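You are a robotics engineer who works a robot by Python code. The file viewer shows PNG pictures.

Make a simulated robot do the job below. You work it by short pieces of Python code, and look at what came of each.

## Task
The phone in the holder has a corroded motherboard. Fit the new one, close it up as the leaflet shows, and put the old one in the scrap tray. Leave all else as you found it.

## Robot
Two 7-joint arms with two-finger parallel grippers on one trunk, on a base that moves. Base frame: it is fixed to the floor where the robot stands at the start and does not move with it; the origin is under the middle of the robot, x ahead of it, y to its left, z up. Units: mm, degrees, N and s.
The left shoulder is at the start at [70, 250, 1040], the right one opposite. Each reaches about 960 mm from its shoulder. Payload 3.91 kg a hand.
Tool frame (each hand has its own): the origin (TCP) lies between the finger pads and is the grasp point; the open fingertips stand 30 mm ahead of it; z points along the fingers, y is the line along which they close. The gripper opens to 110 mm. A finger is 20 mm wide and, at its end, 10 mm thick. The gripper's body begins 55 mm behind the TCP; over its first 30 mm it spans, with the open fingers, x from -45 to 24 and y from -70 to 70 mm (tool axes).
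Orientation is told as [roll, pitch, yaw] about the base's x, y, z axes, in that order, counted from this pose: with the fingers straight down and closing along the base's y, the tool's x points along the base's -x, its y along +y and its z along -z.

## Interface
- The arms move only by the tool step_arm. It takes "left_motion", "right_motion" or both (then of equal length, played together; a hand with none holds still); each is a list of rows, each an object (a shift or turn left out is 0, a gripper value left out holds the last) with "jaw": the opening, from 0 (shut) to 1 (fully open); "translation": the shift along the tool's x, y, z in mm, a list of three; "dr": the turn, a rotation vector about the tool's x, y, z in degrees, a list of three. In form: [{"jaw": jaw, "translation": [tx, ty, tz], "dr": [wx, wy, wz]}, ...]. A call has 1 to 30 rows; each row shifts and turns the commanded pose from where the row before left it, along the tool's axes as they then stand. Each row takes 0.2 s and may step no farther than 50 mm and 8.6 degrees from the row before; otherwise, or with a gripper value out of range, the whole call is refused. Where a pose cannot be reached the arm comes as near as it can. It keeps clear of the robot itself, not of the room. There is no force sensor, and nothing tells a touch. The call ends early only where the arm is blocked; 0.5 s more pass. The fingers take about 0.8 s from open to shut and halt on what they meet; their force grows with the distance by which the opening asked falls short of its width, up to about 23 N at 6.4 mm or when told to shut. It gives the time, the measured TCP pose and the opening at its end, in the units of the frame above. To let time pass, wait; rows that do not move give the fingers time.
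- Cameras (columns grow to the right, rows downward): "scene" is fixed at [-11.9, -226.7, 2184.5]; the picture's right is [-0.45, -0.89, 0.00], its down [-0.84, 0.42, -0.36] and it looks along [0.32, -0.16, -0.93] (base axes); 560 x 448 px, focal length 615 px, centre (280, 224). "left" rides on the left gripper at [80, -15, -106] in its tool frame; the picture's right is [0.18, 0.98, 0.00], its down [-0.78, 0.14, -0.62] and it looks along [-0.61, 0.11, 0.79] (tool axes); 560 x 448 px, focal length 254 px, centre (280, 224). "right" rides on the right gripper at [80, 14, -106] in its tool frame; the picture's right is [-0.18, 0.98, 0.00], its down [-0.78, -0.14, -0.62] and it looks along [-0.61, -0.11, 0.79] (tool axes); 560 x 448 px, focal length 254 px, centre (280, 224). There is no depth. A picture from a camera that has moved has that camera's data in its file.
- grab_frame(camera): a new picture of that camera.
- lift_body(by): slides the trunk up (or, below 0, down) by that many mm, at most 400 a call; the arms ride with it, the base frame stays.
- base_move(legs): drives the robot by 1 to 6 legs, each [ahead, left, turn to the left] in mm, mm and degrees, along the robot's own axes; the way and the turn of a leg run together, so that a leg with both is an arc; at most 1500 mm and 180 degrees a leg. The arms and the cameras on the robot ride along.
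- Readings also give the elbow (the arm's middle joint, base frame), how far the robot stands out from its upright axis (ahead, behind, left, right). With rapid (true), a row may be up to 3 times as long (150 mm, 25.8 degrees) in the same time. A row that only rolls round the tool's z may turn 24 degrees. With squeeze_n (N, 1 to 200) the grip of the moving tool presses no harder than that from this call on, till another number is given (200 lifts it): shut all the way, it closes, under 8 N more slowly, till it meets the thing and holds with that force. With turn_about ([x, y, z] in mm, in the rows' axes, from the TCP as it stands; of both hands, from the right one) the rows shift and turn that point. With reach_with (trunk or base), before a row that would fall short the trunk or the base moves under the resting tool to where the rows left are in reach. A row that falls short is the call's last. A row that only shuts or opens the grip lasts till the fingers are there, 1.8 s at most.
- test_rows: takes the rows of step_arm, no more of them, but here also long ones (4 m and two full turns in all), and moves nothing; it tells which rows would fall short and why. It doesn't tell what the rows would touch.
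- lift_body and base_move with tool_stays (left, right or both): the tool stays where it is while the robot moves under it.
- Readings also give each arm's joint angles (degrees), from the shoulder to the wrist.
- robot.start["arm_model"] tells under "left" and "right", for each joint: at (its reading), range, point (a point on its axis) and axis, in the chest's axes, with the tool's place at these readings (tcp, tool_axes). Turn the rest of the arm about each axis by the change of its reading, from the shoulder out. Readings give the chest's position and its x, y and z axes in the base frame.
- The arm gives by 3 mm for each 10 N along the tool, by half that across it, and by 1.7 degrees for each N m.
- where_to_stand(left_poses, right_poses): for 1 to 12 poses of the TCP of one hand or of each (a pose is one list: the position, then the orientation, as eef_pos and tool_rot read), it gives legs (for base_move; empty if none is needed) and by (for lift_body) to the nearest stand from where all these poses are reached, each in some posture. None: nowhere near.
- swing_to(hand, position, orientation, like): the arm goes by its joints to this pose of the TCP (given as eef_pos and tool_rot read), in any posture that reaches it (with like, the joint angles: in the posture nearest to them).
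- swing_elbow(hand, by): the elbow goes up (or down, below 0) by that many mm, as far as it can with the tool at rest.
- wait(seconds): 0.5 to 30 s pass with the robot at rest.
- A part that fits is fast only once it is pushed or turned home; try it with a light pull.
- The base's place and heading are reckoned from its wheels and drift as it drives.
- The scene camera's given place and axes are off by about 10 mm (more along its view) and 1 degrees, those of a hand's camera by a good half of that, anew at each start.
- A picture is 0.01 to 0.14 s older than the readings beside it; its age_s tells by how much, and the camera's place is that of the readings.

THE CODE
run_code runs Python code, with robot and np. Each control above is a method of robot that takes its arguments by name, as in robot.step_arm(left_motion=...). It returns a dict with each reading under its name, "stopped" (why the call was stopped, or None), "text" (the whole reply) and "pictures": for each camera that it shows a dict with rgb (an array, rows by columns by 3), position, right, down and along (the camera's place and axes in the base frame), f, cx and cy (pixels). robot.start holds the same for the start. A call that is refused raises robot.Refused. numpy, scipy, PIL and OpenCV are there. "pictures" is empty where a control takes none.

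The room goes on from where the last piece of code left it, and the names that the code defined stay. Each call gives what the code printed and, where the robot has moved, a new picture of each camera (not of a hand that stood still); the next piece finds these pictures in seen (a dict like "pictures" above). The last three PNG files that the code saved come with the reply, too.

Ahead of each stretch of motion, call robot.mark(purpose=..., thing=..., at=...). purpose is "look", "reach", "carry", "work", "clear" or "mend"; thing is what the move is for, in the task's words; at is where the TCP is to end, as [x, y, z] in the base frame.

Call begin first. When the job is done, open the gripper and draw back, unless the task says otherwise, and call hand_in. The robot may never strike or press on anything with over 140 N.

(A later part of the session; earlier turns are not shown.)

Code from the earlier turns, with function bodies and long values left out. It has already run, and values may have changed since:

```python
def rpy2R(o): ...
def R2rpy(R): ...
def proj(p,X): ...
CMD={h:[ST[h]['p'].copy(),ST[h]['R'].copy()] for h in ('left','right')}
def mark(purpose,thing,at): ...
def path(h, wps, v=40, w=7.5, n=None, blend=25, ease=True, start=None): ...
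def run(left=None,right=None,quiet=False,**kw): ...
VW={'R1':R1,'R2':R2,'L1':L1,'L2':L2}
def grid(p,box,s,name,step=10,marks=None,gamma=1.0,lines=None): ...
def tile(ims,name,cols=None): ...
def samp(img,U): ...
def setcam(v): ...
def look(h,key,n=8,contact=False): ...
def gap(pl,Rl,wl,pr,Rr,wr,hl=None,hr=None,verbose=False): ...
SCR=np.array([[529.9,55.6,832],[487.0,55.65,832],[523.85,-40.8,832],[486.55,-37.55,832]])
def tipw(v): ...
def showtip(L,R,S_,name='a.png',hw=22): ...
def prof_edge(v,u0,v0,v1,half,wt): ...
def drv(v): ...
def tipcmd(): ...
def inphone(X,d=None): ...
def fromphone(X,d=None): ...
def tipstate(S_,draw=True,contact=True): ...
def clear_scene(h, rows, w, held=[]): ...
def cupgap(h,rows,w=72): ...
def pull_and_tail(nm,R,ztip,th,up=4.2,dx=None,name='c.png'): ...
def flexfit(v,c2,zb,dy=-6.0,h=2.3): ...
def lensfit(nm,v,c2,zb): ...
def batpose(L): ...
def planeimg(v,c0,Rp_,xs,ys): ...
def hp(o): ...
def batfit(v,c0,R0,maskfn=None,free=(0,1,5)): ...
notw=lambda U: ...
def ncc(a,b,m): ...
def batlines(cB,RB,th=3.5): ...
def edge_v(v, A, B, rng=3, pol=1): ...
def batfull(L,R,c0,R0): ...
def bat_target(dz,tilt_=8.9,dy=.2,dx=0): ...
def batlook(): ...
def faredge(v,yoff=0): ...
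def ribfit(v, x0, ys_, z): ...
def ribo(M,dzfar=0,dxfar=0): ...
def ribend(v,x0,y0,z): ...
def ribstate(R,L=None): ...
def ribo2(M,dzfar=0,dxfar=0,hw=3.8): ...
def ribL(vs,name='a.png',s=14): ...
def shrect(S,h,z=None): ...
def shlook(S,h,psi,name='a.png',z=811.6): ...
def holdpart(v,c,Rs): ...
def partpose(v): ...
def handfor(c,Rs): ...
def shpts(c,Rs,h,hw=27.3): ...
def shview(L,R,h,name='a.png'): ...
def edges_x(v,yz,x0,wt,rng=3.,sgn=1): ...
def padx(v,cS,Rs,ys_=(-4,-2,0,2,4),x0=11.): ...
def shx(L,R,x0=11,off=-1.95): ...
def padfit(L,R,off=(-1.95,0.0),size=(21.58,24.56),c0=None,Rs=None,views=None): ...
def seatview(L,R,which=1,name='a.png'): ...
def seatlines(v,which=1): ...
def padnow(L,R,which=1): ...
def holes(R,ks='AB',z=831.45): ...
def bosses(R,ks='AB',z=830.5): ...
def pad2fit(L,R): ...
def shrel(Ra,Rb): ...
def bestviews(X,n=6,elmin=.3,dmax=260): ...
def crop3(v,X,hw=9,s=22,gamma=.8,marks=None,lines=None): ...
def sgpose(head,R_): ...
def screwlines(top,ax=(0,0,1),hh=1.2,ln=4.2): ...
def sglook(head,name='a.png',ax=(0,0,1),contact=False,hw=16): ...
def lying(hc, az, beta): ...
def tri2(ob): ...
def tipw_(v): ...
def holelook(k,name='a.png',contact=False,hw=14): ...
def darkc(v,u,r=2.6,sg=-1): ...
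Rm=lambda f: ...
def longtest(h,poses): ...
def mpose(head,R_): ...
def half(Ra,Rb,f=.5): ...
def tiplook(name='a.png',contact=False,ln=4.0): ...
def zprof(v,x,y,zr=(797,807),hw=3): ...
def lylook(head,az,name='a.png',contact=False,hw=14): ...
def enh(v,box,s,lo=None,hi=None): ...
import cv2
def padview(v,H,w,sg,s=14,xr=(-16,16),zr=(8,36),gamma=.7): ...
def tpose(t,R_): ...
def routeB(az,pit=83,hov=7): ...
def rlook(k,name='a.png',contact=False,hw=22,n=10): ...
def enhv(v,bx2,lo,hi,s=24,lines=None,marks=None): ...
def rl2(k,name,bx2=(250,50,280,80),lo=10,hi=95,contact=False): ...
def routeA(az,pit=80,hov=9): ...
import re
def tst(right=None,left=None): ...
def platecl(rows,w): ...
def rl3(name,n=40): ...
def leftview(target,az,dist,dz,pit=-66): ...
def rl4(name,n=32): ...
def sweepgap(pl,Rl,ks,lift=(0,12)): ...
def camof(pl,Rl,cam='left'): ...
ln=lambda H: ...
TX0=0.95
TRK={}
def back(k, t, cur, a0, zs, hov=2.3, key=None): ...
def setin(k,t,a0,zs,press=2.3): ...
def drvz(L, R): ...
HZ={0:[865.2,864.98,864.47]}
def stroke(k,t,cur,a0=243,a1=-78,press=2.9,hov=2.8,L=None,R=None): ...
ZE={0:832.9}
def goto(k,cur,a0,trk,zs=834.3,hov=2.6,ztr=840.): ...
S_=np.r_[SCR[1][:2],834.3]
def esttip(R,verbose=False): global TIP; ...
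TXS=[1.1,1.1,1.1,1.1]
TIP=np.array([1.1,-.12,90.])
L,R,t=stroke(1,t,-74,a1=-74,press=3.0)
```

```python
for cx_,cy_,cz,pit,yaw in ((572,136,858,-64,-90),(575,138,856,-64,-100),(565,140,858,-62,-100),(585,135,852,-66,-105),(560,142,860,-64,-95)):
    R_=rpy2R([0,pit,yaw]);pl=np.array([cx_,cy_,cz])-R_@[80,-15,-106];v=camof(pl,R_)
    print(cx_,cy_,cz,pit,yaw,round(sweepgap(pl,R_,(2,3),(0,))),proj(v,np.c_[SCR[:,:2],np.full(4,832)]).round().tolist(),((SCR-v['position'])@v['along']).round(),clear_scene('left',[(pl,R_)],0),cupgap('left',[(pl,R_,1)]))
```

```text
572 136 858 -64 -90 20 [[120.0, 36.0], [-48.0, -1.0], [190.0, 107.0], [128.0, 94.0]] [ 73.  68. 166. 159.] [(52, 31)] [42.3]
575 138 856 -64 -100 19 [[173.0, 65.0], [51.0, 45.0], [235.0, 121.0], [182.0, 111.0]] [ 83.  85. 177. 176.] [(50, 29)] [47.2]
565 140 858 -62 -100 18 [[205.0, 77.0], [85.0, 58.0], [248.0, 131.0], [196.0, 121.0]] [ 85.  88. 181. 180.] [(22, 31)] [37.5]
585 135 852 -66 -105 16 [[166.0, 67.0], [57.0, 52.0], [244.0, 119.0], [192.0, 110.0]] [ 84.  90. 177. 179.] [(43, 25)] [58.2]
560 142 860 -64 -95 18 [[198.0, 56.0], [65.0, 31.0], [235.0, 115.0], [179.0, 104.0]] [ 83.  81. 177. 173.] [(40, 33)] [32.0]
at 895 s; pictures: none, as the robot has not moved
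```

```python
RLd2=rpy2R([0,-63,-98]);pLd2=np.array([570,138,857.])-RLd2@[80,-15,-106]
rows=goto(2,-74,238,TRK[(1,243)]*[1,0,1]+[.3,-.2,0],ztr=841.)
lf=[(CMD['left'][0],CMD['left'][1],None)]*6+path('left',[(pLd2,RLd2)],n=10)
rl=lf+[lf[-1]]*(len(rows)-len(lf))
g_=[round(gap(a[0],a[1],0,b[0],b[1],13)) for a,b in zip(rl,rows)];print(len(rows),g_,tst(rows,rl))
assert min(g_)>=14
mark('work','screw C',np.r_[SCR[2][:2],923.])
run(left=rl,right=rows,quiet=True)
S_=np.r_[SCR[2][:2],834.3];L,R,t=tipstate(S_,contact=False);TRK[(2,238)]=tipw(R)-tipcmd();print(drvz(L,R))
L2=look('left','Ltmp',32);L2['H']=L['H'];setcam(L2)
ims=[]
for k in (0,1):
    h_=fromphone(np.r_[SCR[k][:2],831.45]);u=proj(L2,h_);b=(int(u[0])-14,int(u[1])-10,int(u[0])+14,int(u[1])+14);a=L2['rgbf'][b[1]:b[3],b[0]:b[2]]
    ims+=[enhv(L2,b,np.percentile(a,1),np.percentile(a,99.5),s=22),enhv(L2,b,np.percentile(a,1),np.percentile(a,99.5),s=22,lines=screwlines(h_+[0,0,1.2],ln=1.2)[:2])]
tile(ims,'b.png',cols=2)
```

```text
21 [48, 53, 54, 60, 67, 76, 83, 82, 77, 62, 54, 58, 45, 36, 31, 28, 29, 29, 31, 35, 32] every row is in reach
tip [523.8  -40.72 837.63] off [-0.15  0.43  3.33] trk [-0.07  0.2  -2.34] TIP [ 1.24 -0.12] phone [ 0.21  0.05 -0.03] q7 -157.6
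869.6129336136039
at 899 s; pictures: scene, right, left, a.png, b.png
```

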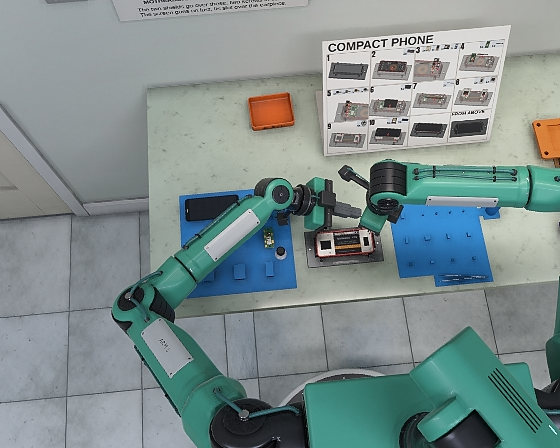

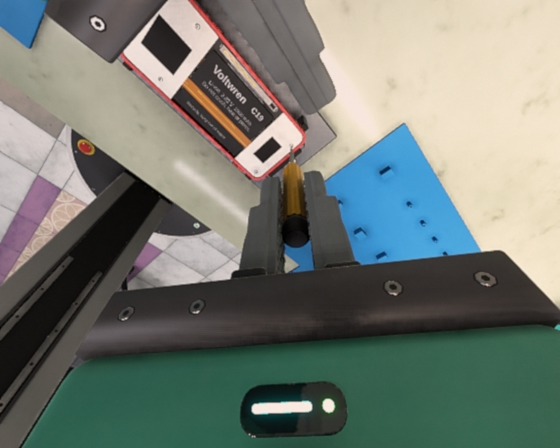

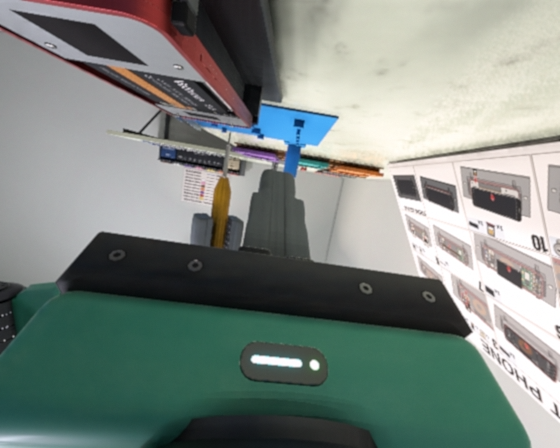

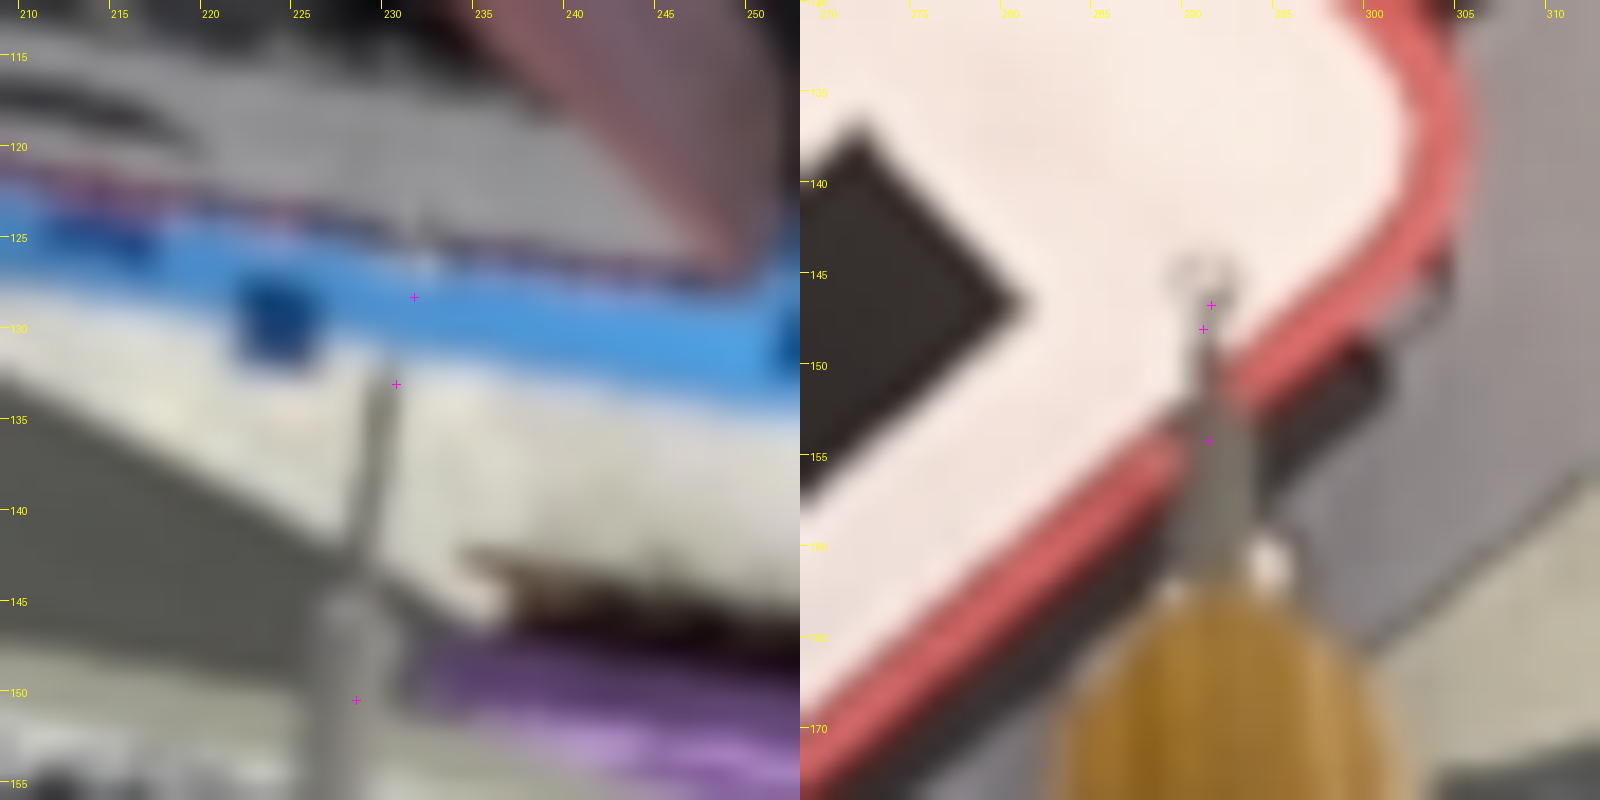

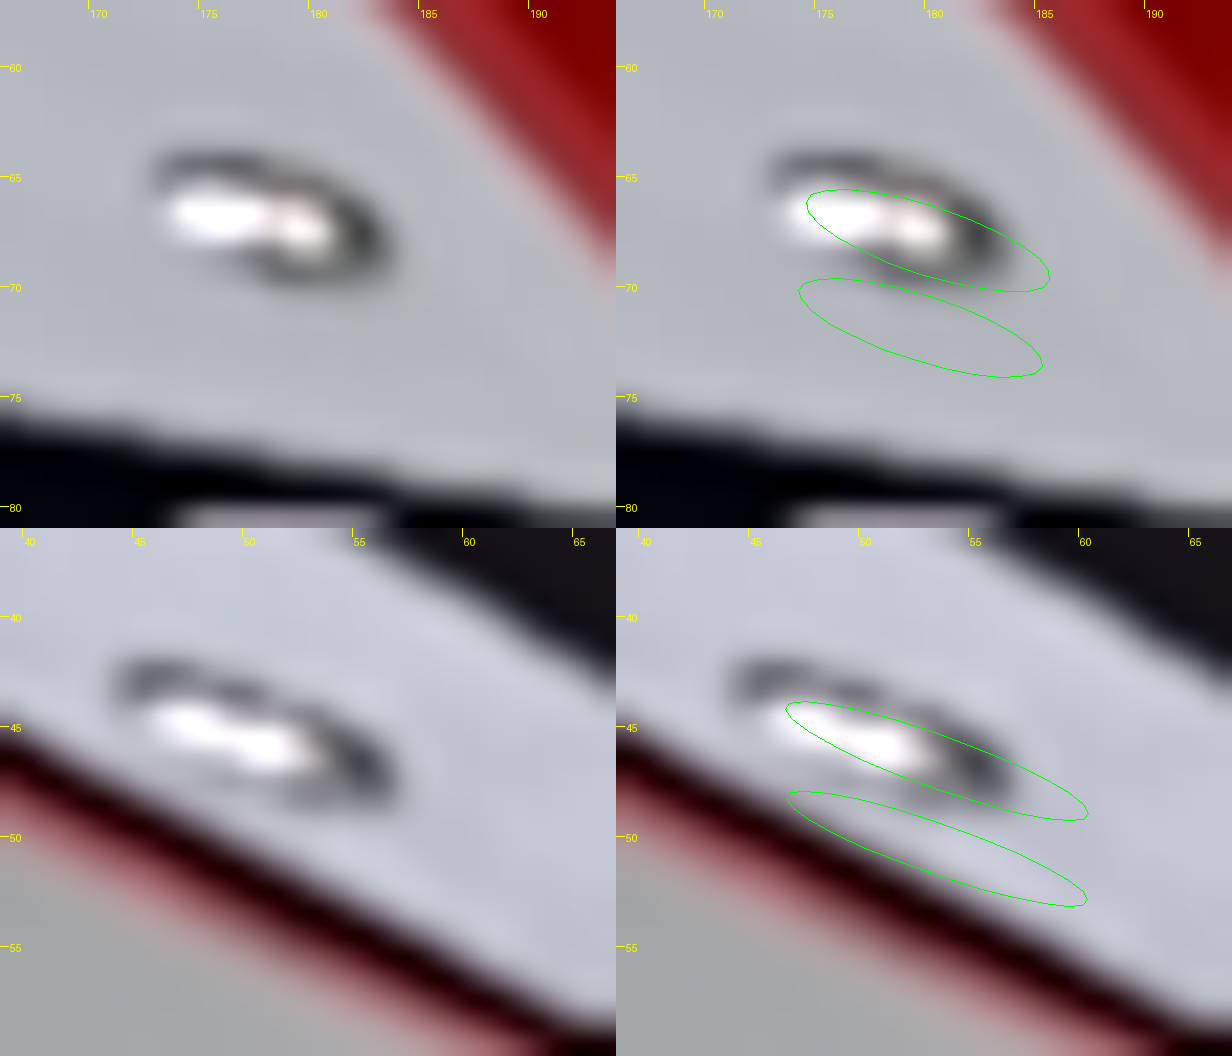

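```python
SCR[2][:2]=[524.1,-40.9]
HZ[2]=[865.8];ZE[2]=833.6
L,R,t=stroke(2,t,238,a0=238,a1=-82,press=2.2,L=L,R=R)
```

```text
hover 3.81
tip [523.89 -40.65 834.05] off [-0.21  0.25  0.24] trk [-0.02  0.48  0.4 ] TIP [ 1.25 -0.12] phone [ 0.49  0.1  -0.06] q7 156.4
   handle z [865.8, 865.06]
at 904 s; pictures: scene, right, a.png
```

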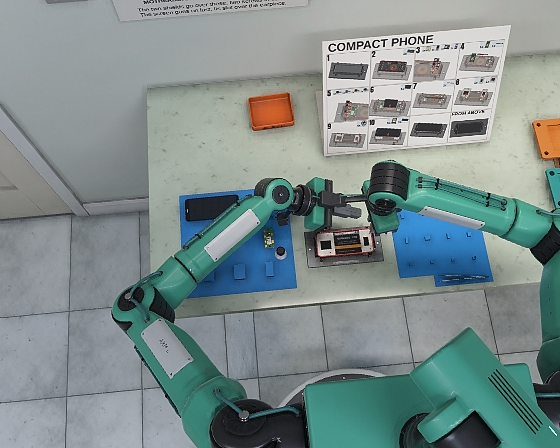

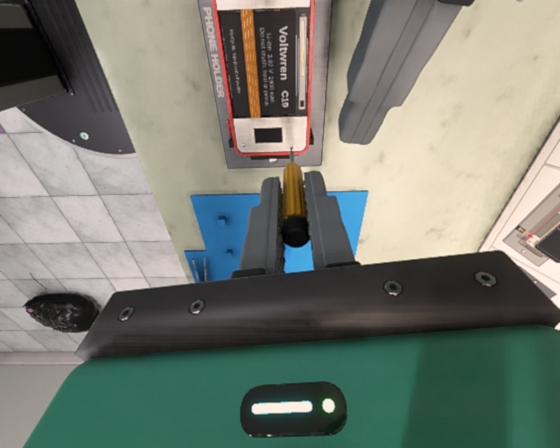

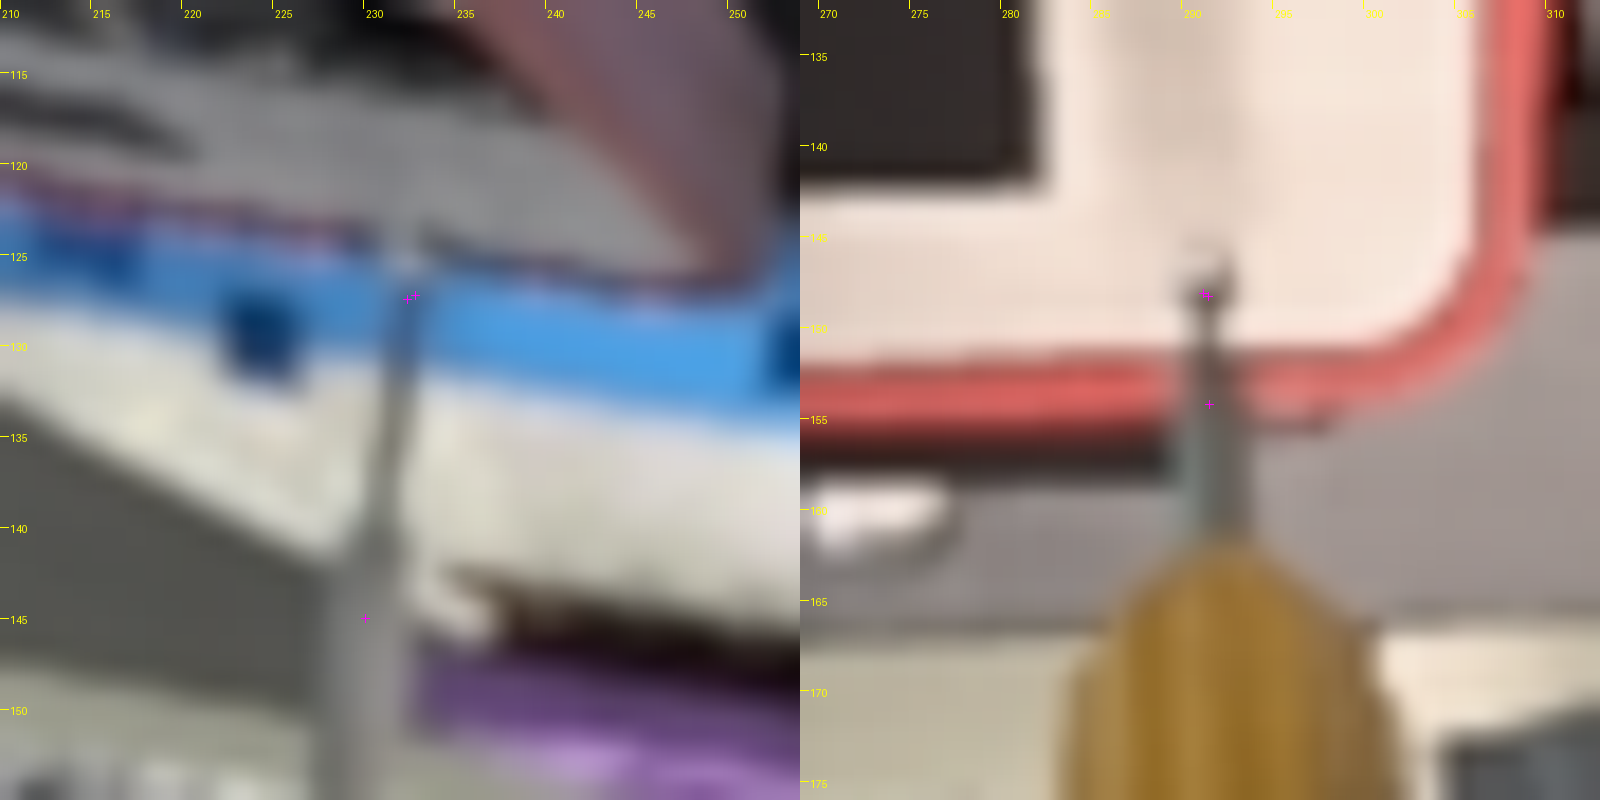

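```python
drvz_old=drvz
LREF=[L]
def reg(a,b,boxes_):
    # sub-pixel shift of picture b against a over the given boxes
    from scipy.optimize import least_squares
    P=np.concatenate([np.stack(np.meshgrid(np.arange(x0,x1)+.5,np.arange(y0,y1)+.5),-1).reshape(-1,2) for x0,y0,x1,y1 in boxes_])
    A=np.log(samp(cv2.GaussianBlur(a['rgbf'],(0,0),.8),P)+15);Bi=cv2.GaussianBlur(b['rgbf'],(0,0),.8)
    def f(x):
        r=np.log(samp(Bi,P+x)+15)-A;return (r-r.mean(0)).ravel()
    return least_squares(f,[0.01,0.01],diff_step=None,x_scale=1,loss='soft_l1',f_scale=.05,method='trf',jac=lambda x:np.stack([(f(x+e)-f(x-e))/.4 for e in (np.array([.2,0]),np.array([0,.2]))],1)).x
REGB=[(238,108,256,130),(200,108,224,124)]
def drvz(L,R):
    L0=LREF[0];s_=reg(L0,L,REGB);v=dict(L0);v['rgbf']=L['rgbf'];v['cx']=L0['cx']+s_[0];v['cy']=L0['cy']+s_[1]
    return drvz_old(v,R)
ksL=[k for k,v in VW.items() if v['cam']=='left' and k!='Ltmp'][-2:]
for k in ksL: print(k,reg(L,VW[k],REGB),drvz(VW[k],VW['R'+k[1:]]),drvz_old(VW[k],VW['R'+k[1:]]))
L,R,t=stroke(2,t,-82,a0=238,a1=-82,press=2.7)
L,R,t=stroke(2,t,-82,a0=238,a1=-82,press=2.7)
```

```text
L481 [0.   0.02] 869.9213287647833 869.6138396618672
L482 [0.01 0.01] 865.0515773476344 865.0583120015516
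tip [524.68 -40.83 836.57] off [0.58 0.07 3.03] trk [ 0.25  0.16 -2.11] TIP [ 1.33 -0.12] phone [0.21 0.04 0.01] q7 -157.9
   hover 2.69
tip [524.19 -40.48 833.58] off [ 0.09  0.42 -0.29] trk [0.53 0.67 0.6 ] TIP [ 1.25 -0.12] phone [ 0.46  0.07 -0.05] q7 156.9
   handle z [865.8, 865.06, 864.79]
tip [523.94 -40.68 835.6 ] off [-0.16  0.22  2.  ] trk [-0.1   0.32 -2.91] TIP [ 1.32 -0.12] phone [0.25 0.06 0.01] q7 -157.3
   hover 1.90
tip [523.94 -40.4  833.25] off [-0.16  0.5  -0.44] trk [ 0.01  0.66 -0.35] TIP [ 1.51 -0.12] phone [ 0.54  0.1  -0.04] q7 156.9
   handle z [865.8, 865.06, 864.79, 864.24]
at 919 s; pictures: scene, a.png
```

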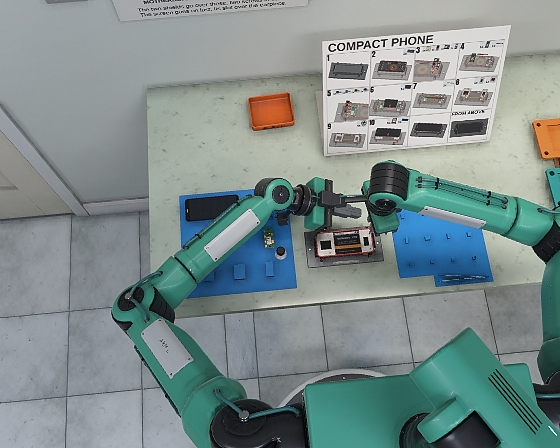

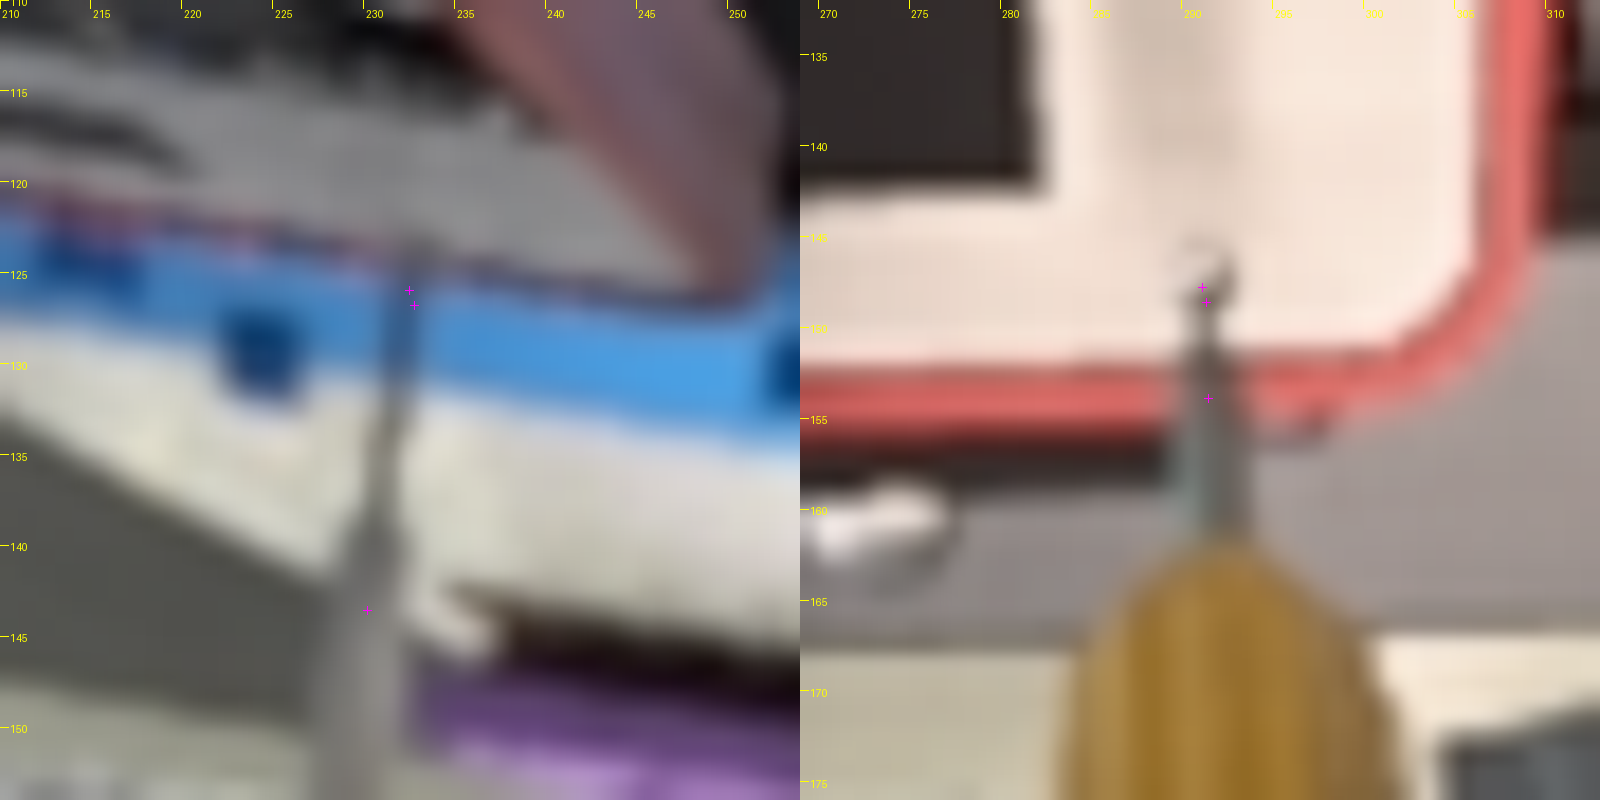

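```python
def reg(a,b,boxes_):
    P=np.concatenate([np.stack(np.meshgrid(np.arange(x0,x1)+.5,np.arange(y0,y1)+.5),-1).reshape(-1,2) for x0,y0,x1,y1 in boxes_])
    A=np.log(samp(cv2.GaussianBlur(a['rgbf'],(0,0),.8),P[None])+15)[0];Bi=cv2.GaussianBlur(b['rgbf'],(0,0),.8);best=(9e9,None)
    for dx in np.arange(-1.5,1.51,.125):
        for dy in np.arange(-1.2,1.21,.0625):
            r=np.log(samp(Bi,(P+[dx,dy])[None])+15)[0]-A;e=np.abs(r-r.mean(0)).mean()
            if e<best[0]: best=(e,np.array([dx,dy]))
    return best[1]
ksL=[k for k,v in VW.items() if v['cam']=='left' and k!='Ltmp'][-6:]
for k in ksL: print(k,reg(LREF[0],VW[k],REGB),round(drvz(VW[k],VW['R'+k[1:]]),2))
HZ[2][-1]=round(float(drvz(L,R)),2)
L,R,t=stroke(2,t,-82,a0=238,a1=-82,press=2.9)
L,R,t=stroke(2,t,-82,a0=238,a1=-82,press=3.0)
```

```text
L481 [-1.12  0.43] 869.56
L482 [ 0.   -0.01] 865.07
L483 [-0.5   0.18] 867.75
L484 [-0.12  0.11] 864.79
L485 [-0.5   0.61] 866.68
L486 [-0.12 -0.32] 864.47
tip [524.02 -40.36 835.69] off [-0.08  0.54  2.28] trk [-0.4   0.84 -3.43] TIP [ 1.51 -0.12] phone [0.28 0.06 0.01] q7 -157.4
   hover 2.49
tip [524.13 -40.76 832.93] off [ 0.03  0.14 -0.27] trk [-0.27  1.03 -0.5 ] TIP [ 1.55 -0.12] phone [ 0.39  0.15 -0.02] q7 156.1
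   handle z [865.8, 865.06, 864.79, 864.47, 864.2]
tip [524.83 -41.19 835.56] off [ 0.73 -0.29  2.64] trk [ 0.2   0.48 -3.59] TIP [ 1.57 -0.12] phone [0.21 0.08 0.04] q7 -157.6
   hover 2.80
tip [524.05 -40.6  832.49] off [-0.05  0.3  -0.27] trk [ 0.35  0.61 -0.56] TIP [ 1.79 -0.12] phone [ 0.43  0.15 -0.  ] q7 156.0
   handle z [865.8, 865.06, 864.79, 864.47, 864.2, 864.0]
at 935 s; pictures: scene, a.png
```

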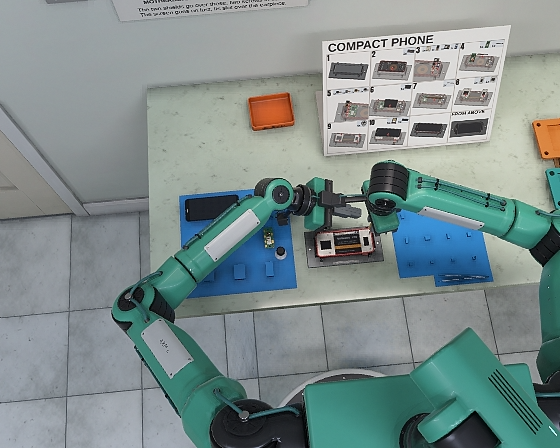

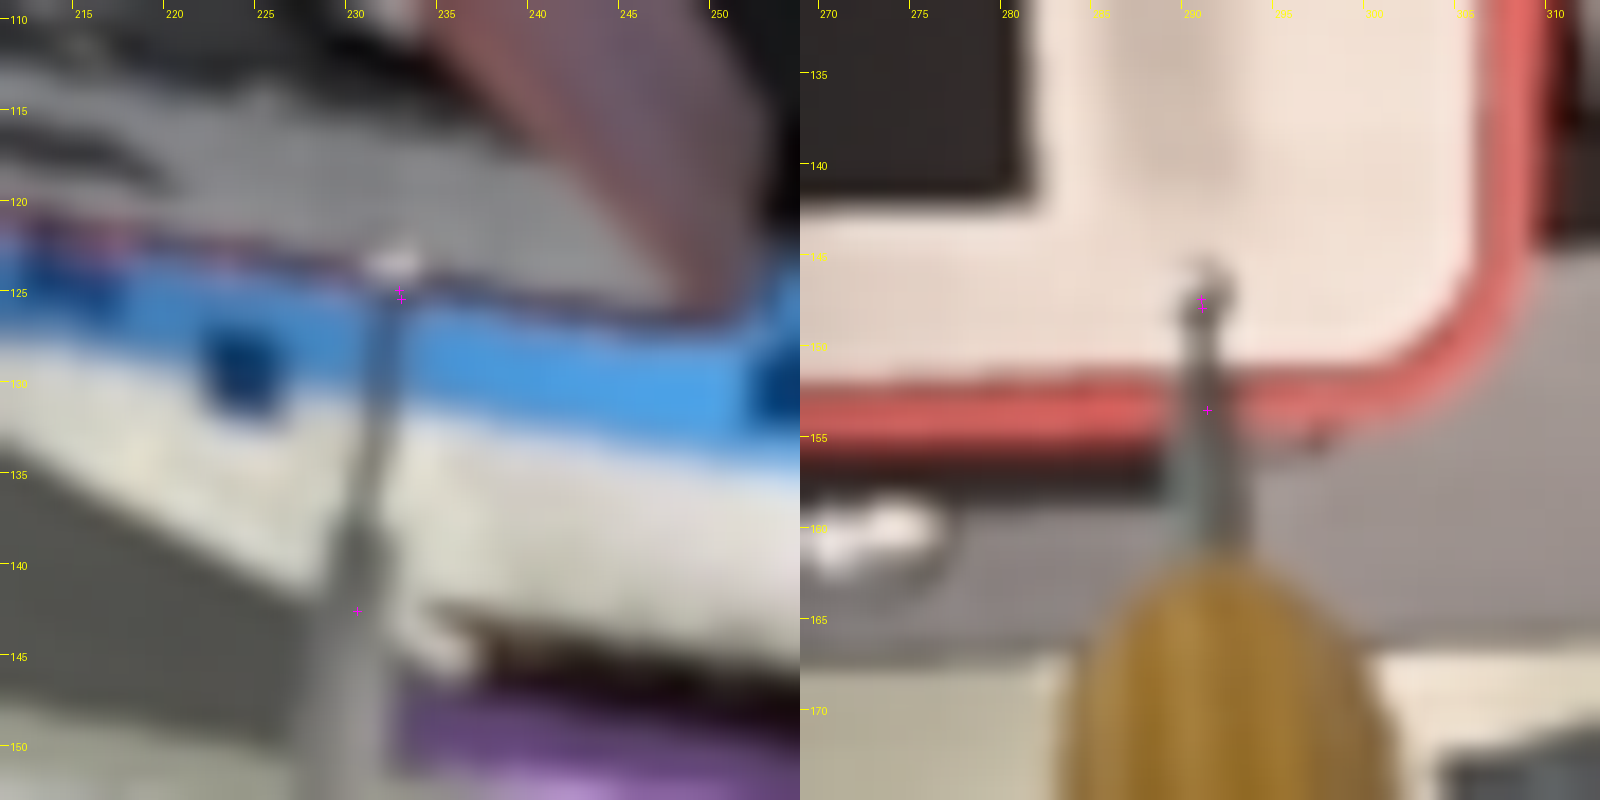

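```python
LREFC=LREF[0];REGC=list(REGB)
allL=[k for k,v in VW.items() if v['cam']=='left' and re.match(r'^L\d+$',k) and 454<=int(k[1:])<=480]
for k in allL:
    R_=VW['R'+k[1:]];t_=tipw(R_);isA=t_[0]>510
    LREF[0]=VW['L457'] if isA else VW['L472'];REGB=[(150,92,180,118),(192,92,215,125)] if isA else [(85,75,112,95),(124,78,150,105)]
    print(k,'A' if isA else 'B',round(R2rpy(R_['H'][1])[2]),reg(LREF[0],VW[k],REGB),round(drvz(VW[k],R_),2),t_[2].round(2))
LREF[0]=LREFC;REGB=REGC
```

```text
L454 A -117 [-0.62  0.11] 866.43 835.72
L455 A -117 [-0.12 -0.14] 865.15 834.37
L456 A 151 [-0.38  0.05] 864.95 833.53
L457 A -78 [ 0.   -0.01] 864.93 832.9
L458 A -117 [-0.25  0.24] 865.58 834.52
L459 A -117 [-0.12 -0.01] 864.53 833.78
L460 A -78 [-0.12  0.05] 864.51 832.96
L461 A -117 [-0.5   0.05] 867.03 836.13
L462 A -78 [ 0.  -0.2] 864.4 832.44
L463 A -117 [-0.62  0.11] 865.75 834.88
L464 A -78 [-0.25 -0.51] 864.2 831.99
L465 A -117 [-0.62  0.36] 865.98 834.9
L466 A -117 [-0.75  0.05] 866.55 835.38
L467 A -78 [-0.25  0.18] 863.94 831.41
L468 A -117 [-0.38 -0.01] 866.55 835.68
L469 A -117 [-0.5   0.11] 866.26 834.87
L470 A -78 [ 0.  -0.2] 863.98 832.04
L471 B -117 [-0.12  0.36] 868.44 837.21
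L472 B -74 [ 0.   -0.01] 865.4 834.24
L473 B -117 [0.   0.55] 867.38 836.51
L474 B -74 [ 0.38 -0.07] 864.53 832.9
L475 B -117 [-0.12  0.05] 867.36 836.34
L476 B -74 [0.12 0.05] 864.26 832.9
L477 B -117 [-0.5   1.18] 866.58 835.4
L478 B -74 [0.12 0.49] 863.92 832.09
L479 B -117 [0.   0.43] 866.26 835.24
L480 B -74 [0.5  0.55] 863.95 832.46
at 935 s; pictures: none, as the robot has not moved
```

```python
TRK[(2,118)]=TRK[(2,238)]+[0,0,.2]
L,R,t=stroke(2,t,-82,a0=118,a1=-82,press=3.0)
```

```text
tip [523.59 -41.51 835.72] off [-0.51 -0.61  3.24] trk [-0.43 -0.1  -2.95] TIP [ 1.79 -0.12] phone [0.25 0.16 0.05] q7 -38.6
   hover 3.18
tip [524.09 -40.21 833.25] off [-0.01  0.69  0.7 ] trk [-0.33  0.45  1.06] TIP [ 1.86 -0.12] phone [ 0.52  0.14 -0.11] q7 155.2
   handle z [865.8, 865.06, 864.79, 864.47, 864.2, 864.0, 864.19]
at 940 s; pictures: scene, a.png
```

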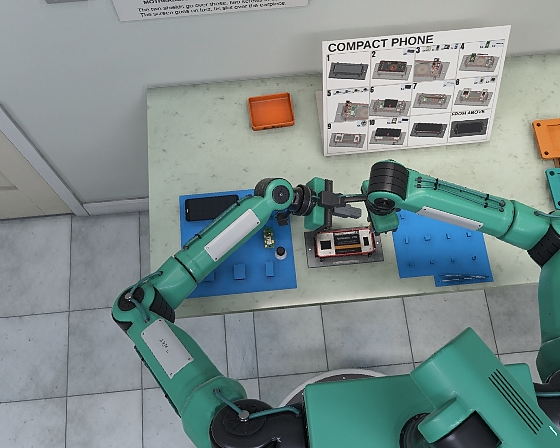

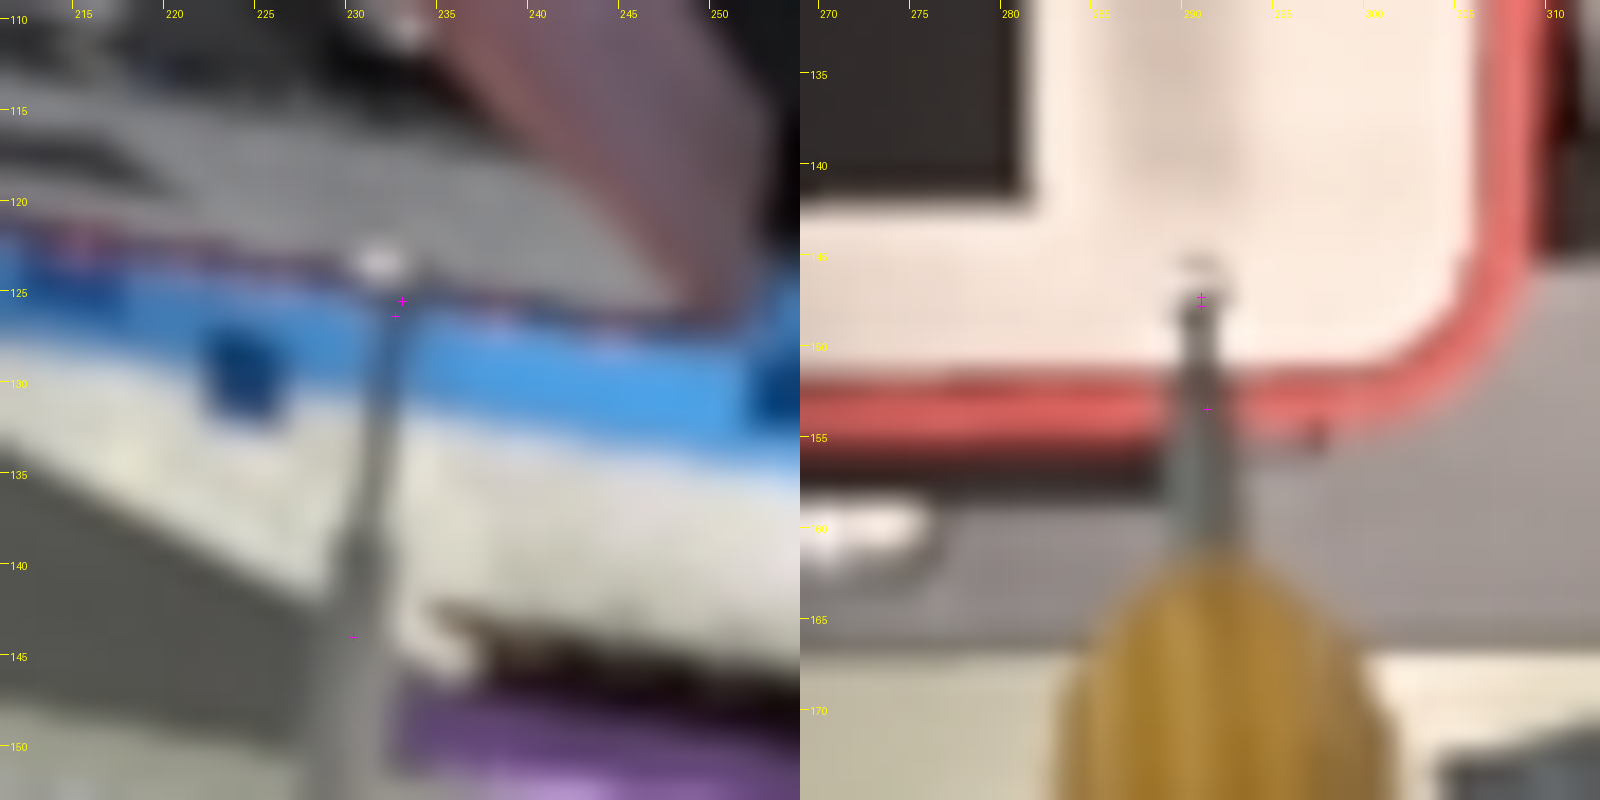

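```python
ksR=[k for k,v in VW.items() if v['cam']=='right' and re.match(r'^R\d+$',k) and int(k[1:])>=467 and abs(R2rpy(v['H'][1])[2]+78)<6]
for k in ksR: print(k,{a:round(float(b),2) for a,b in drv(VW[k]).items()},VW[k]['w'])
tile([grid(VW[k],(280,156,310,226),4.6,None,step=10,gamma=.8) for k in ksR],'b.png')
```

```text
R467 {'capfar': 247.51, 'capnear': 215.83, 'cone': 162.83, 'sh': 152.01, 'ushaft': 291.97} 12.8
R470 {'capfar': 247.49, 'capnear': 216.06, 'cone': 162.64, 'sh': 151.98, 'ushaft': 291.72} 12.8
R472 {'capfar': 247.49, 'capnear': 215.87, 'cone': 163.04, 'sh': 152.23, 'ushaft': 291.82} 12.8
R474 {'capfar': 247.49, 'capnear': 216.02, 'cone': 162.69, 'sh': 152.09, 'ushaft': 291.83} 12.8
R476 {'capfar': 247.48, 'capnear': 215.78, 'cone': 162.87, 'sh': 152.2, 'ushaft': 291.92} 12.8
R478 {'capfar': 247.48, 'capnear': 215.7, 'cone': 162.72, 'sh': 152.21, 'ushaft': 291.69} 12.8
R480 {'capfar': 247.48, 'capnear': 215.67, 'cone': 162.58, 'sh': 152.02, 'ushaft': 291.75} 12.8
R482 {'capfar': 247.55, 'capnear': 214.65, 'cone': 162.3, 'sh': 151.63, 'ushaft': 290.33} 12.8
R484 {'capfar': 247.56, 'capnear': 215.95, 'cone': 162.56, 'sh': 151.81, 'ushaft': 292.12} 12.8
R486 {'capfar': 247.57, 'capnear': 213.86, 'cone': 162.28, 'sh': 151.66, 'ushaft': 292.62} 12.8
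R488 {'capfar': 247.56, 'capnear': 213.89, 'cone': 162.05, 'sh': 151.62, 'ushaft': 290.22} 12.8
R490 {'capfar': 247.55, 'capnear': 215.72, 'cone': 162.05, 'sh': 151.66, 'ushaft': 290.1} 12.8
R492 {'capfar': 247.55, 'capnear': 215.74, 'cone': 161.95, 'sh': 151.64, 'ushaft': 292.17} 12.8
at 940 s; pictures: b.png
```

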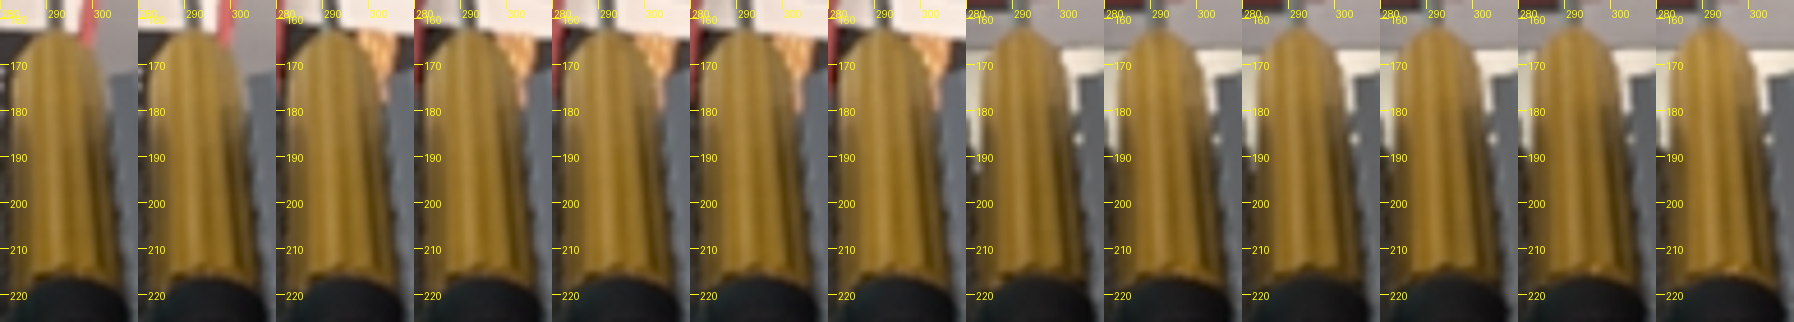

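```python
rows=goto(3,-82,243,TRK[(2,238)]+[-.2,-.2,.2],ztr=841.)
print(min(round(gap(CMD['left'][0],CMD['left'][1],0,b[0],b[1],13)) for b in rows),tst(rows))
mark('work','screw D',np.r_[SCR[3][:2],923.])
run(right=rows,quiet=True)
S_=np.r_[SCR[3][:2],834.3];L,R,t=tipstate(S_,contact=False);TRK[(3,243)]=tipw(R)-tipcmd()
REGB=[(150,100,172,116),(188,104,215,124)];print(drvz(L,R))
```

```text
26 every row is in reach
tip [487.07 -37.68 837.09] off [0.37 0.07 2.79] trk [ 0.37  0.26 -3.2 ] TIP [ 1.89 -0.12] phone [0.37 0.12 0.06] q7 -156.8
869.0170716760323
at 945 s; pictures: scene, right, a.png
```

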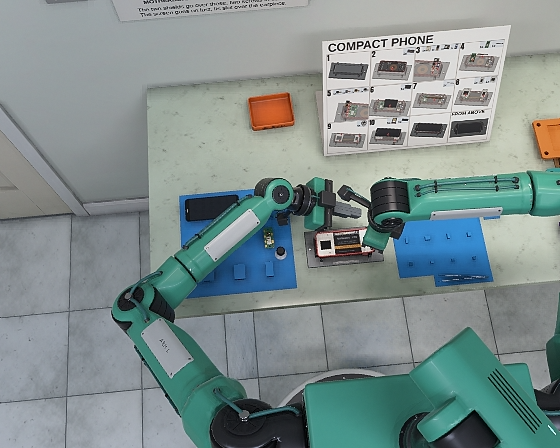

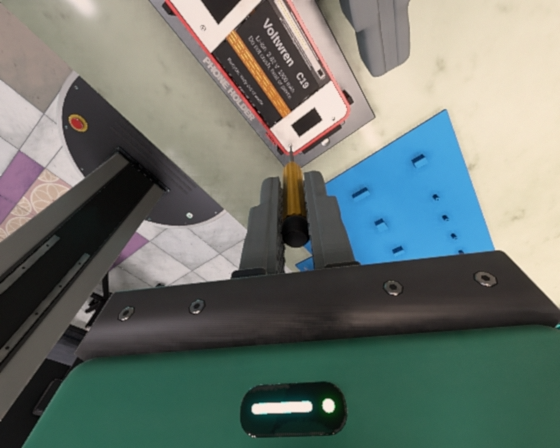

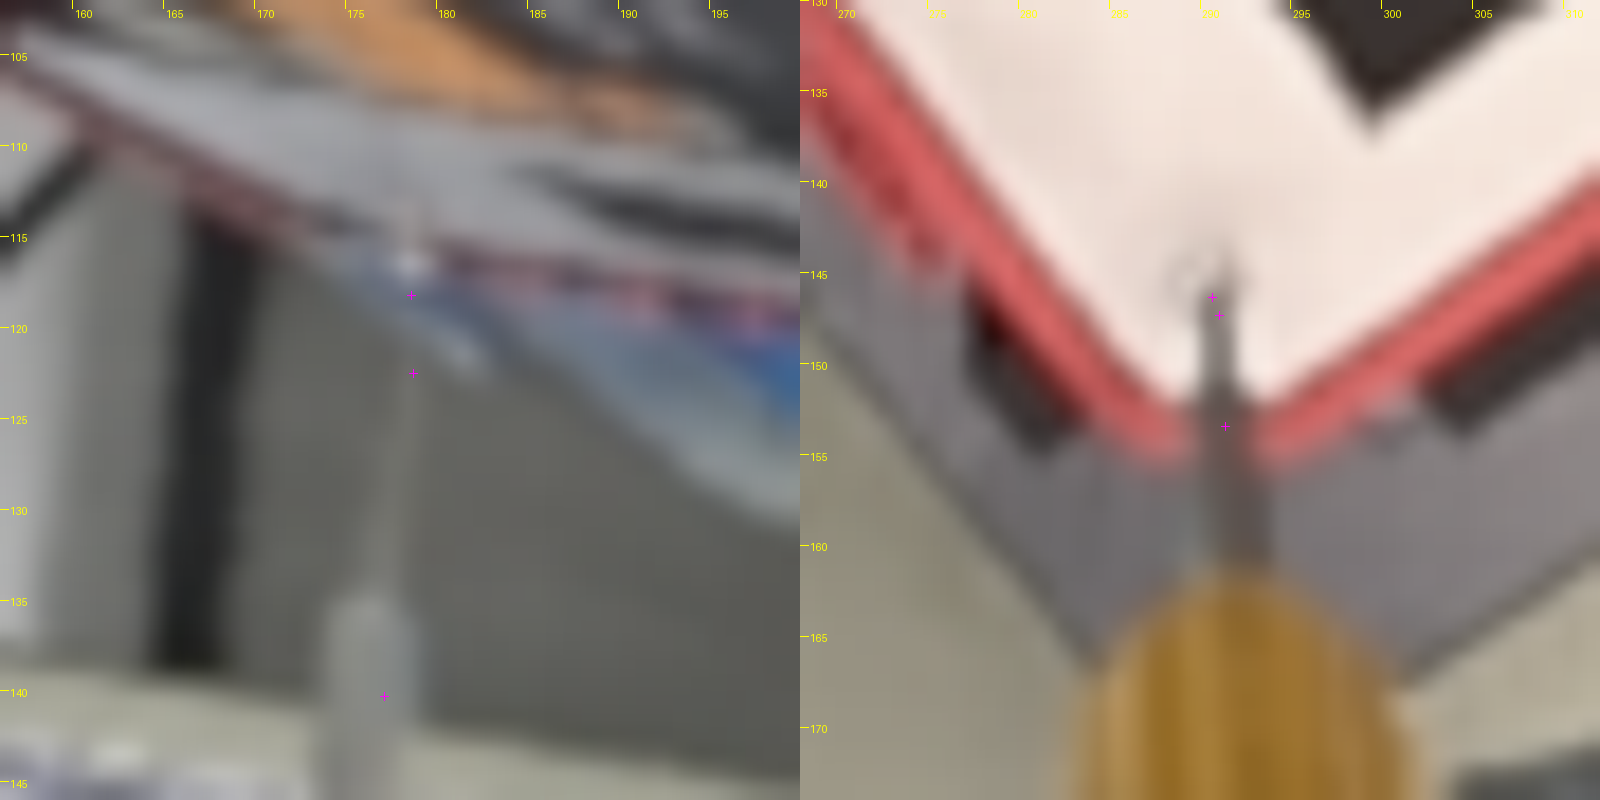

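```python
SCR[3][:2]=[486.65,-37.4]
HZ[3]=[865.45];ZE[3]=833.8
L,R,t=stroke(3,t,243,a0=243,a1=-76,press=2.2,L=L,R=R)
showtip(L,R,fromphone(S_),'b.png')
if np.linalg.norm((t-S_)[:2])<1 and HZ[3][-1]<865.5: L,R,t=stroke(3,t,-76,a1=-76,press=2.7)
```

```text
hover 3.57
tip [486.39 -37.29 833.36] off [-0.26  0.11 -0.16] trk [ 0.01  0.36 -0.86] TIP [ 1.89 -0.12] phone [0.29 0.11 0.04] q7 157.4
   handle z [865.45, 865.09]
tip [486.09 -36.82 835.97] off [-0.56  0.58  2.73] trk [-0.28  0.74 -3.27] TIP [ 1.92 -0.12] phone [0.24 0.04 0.01] q7 -156.4
   hover 2.48
tip [486.62 -37.45 834.11] off [-0.03 -0.05  0.62] trk [-0.16  0.75  0.35] TIP [ 1.91 -0.12] phone [ 0.46  0.06 -0.05] q7 156.8
   handle z [865.45, 865.09, 865.27]
at 956 s; pictures: scene, right, b.png, a.png
```

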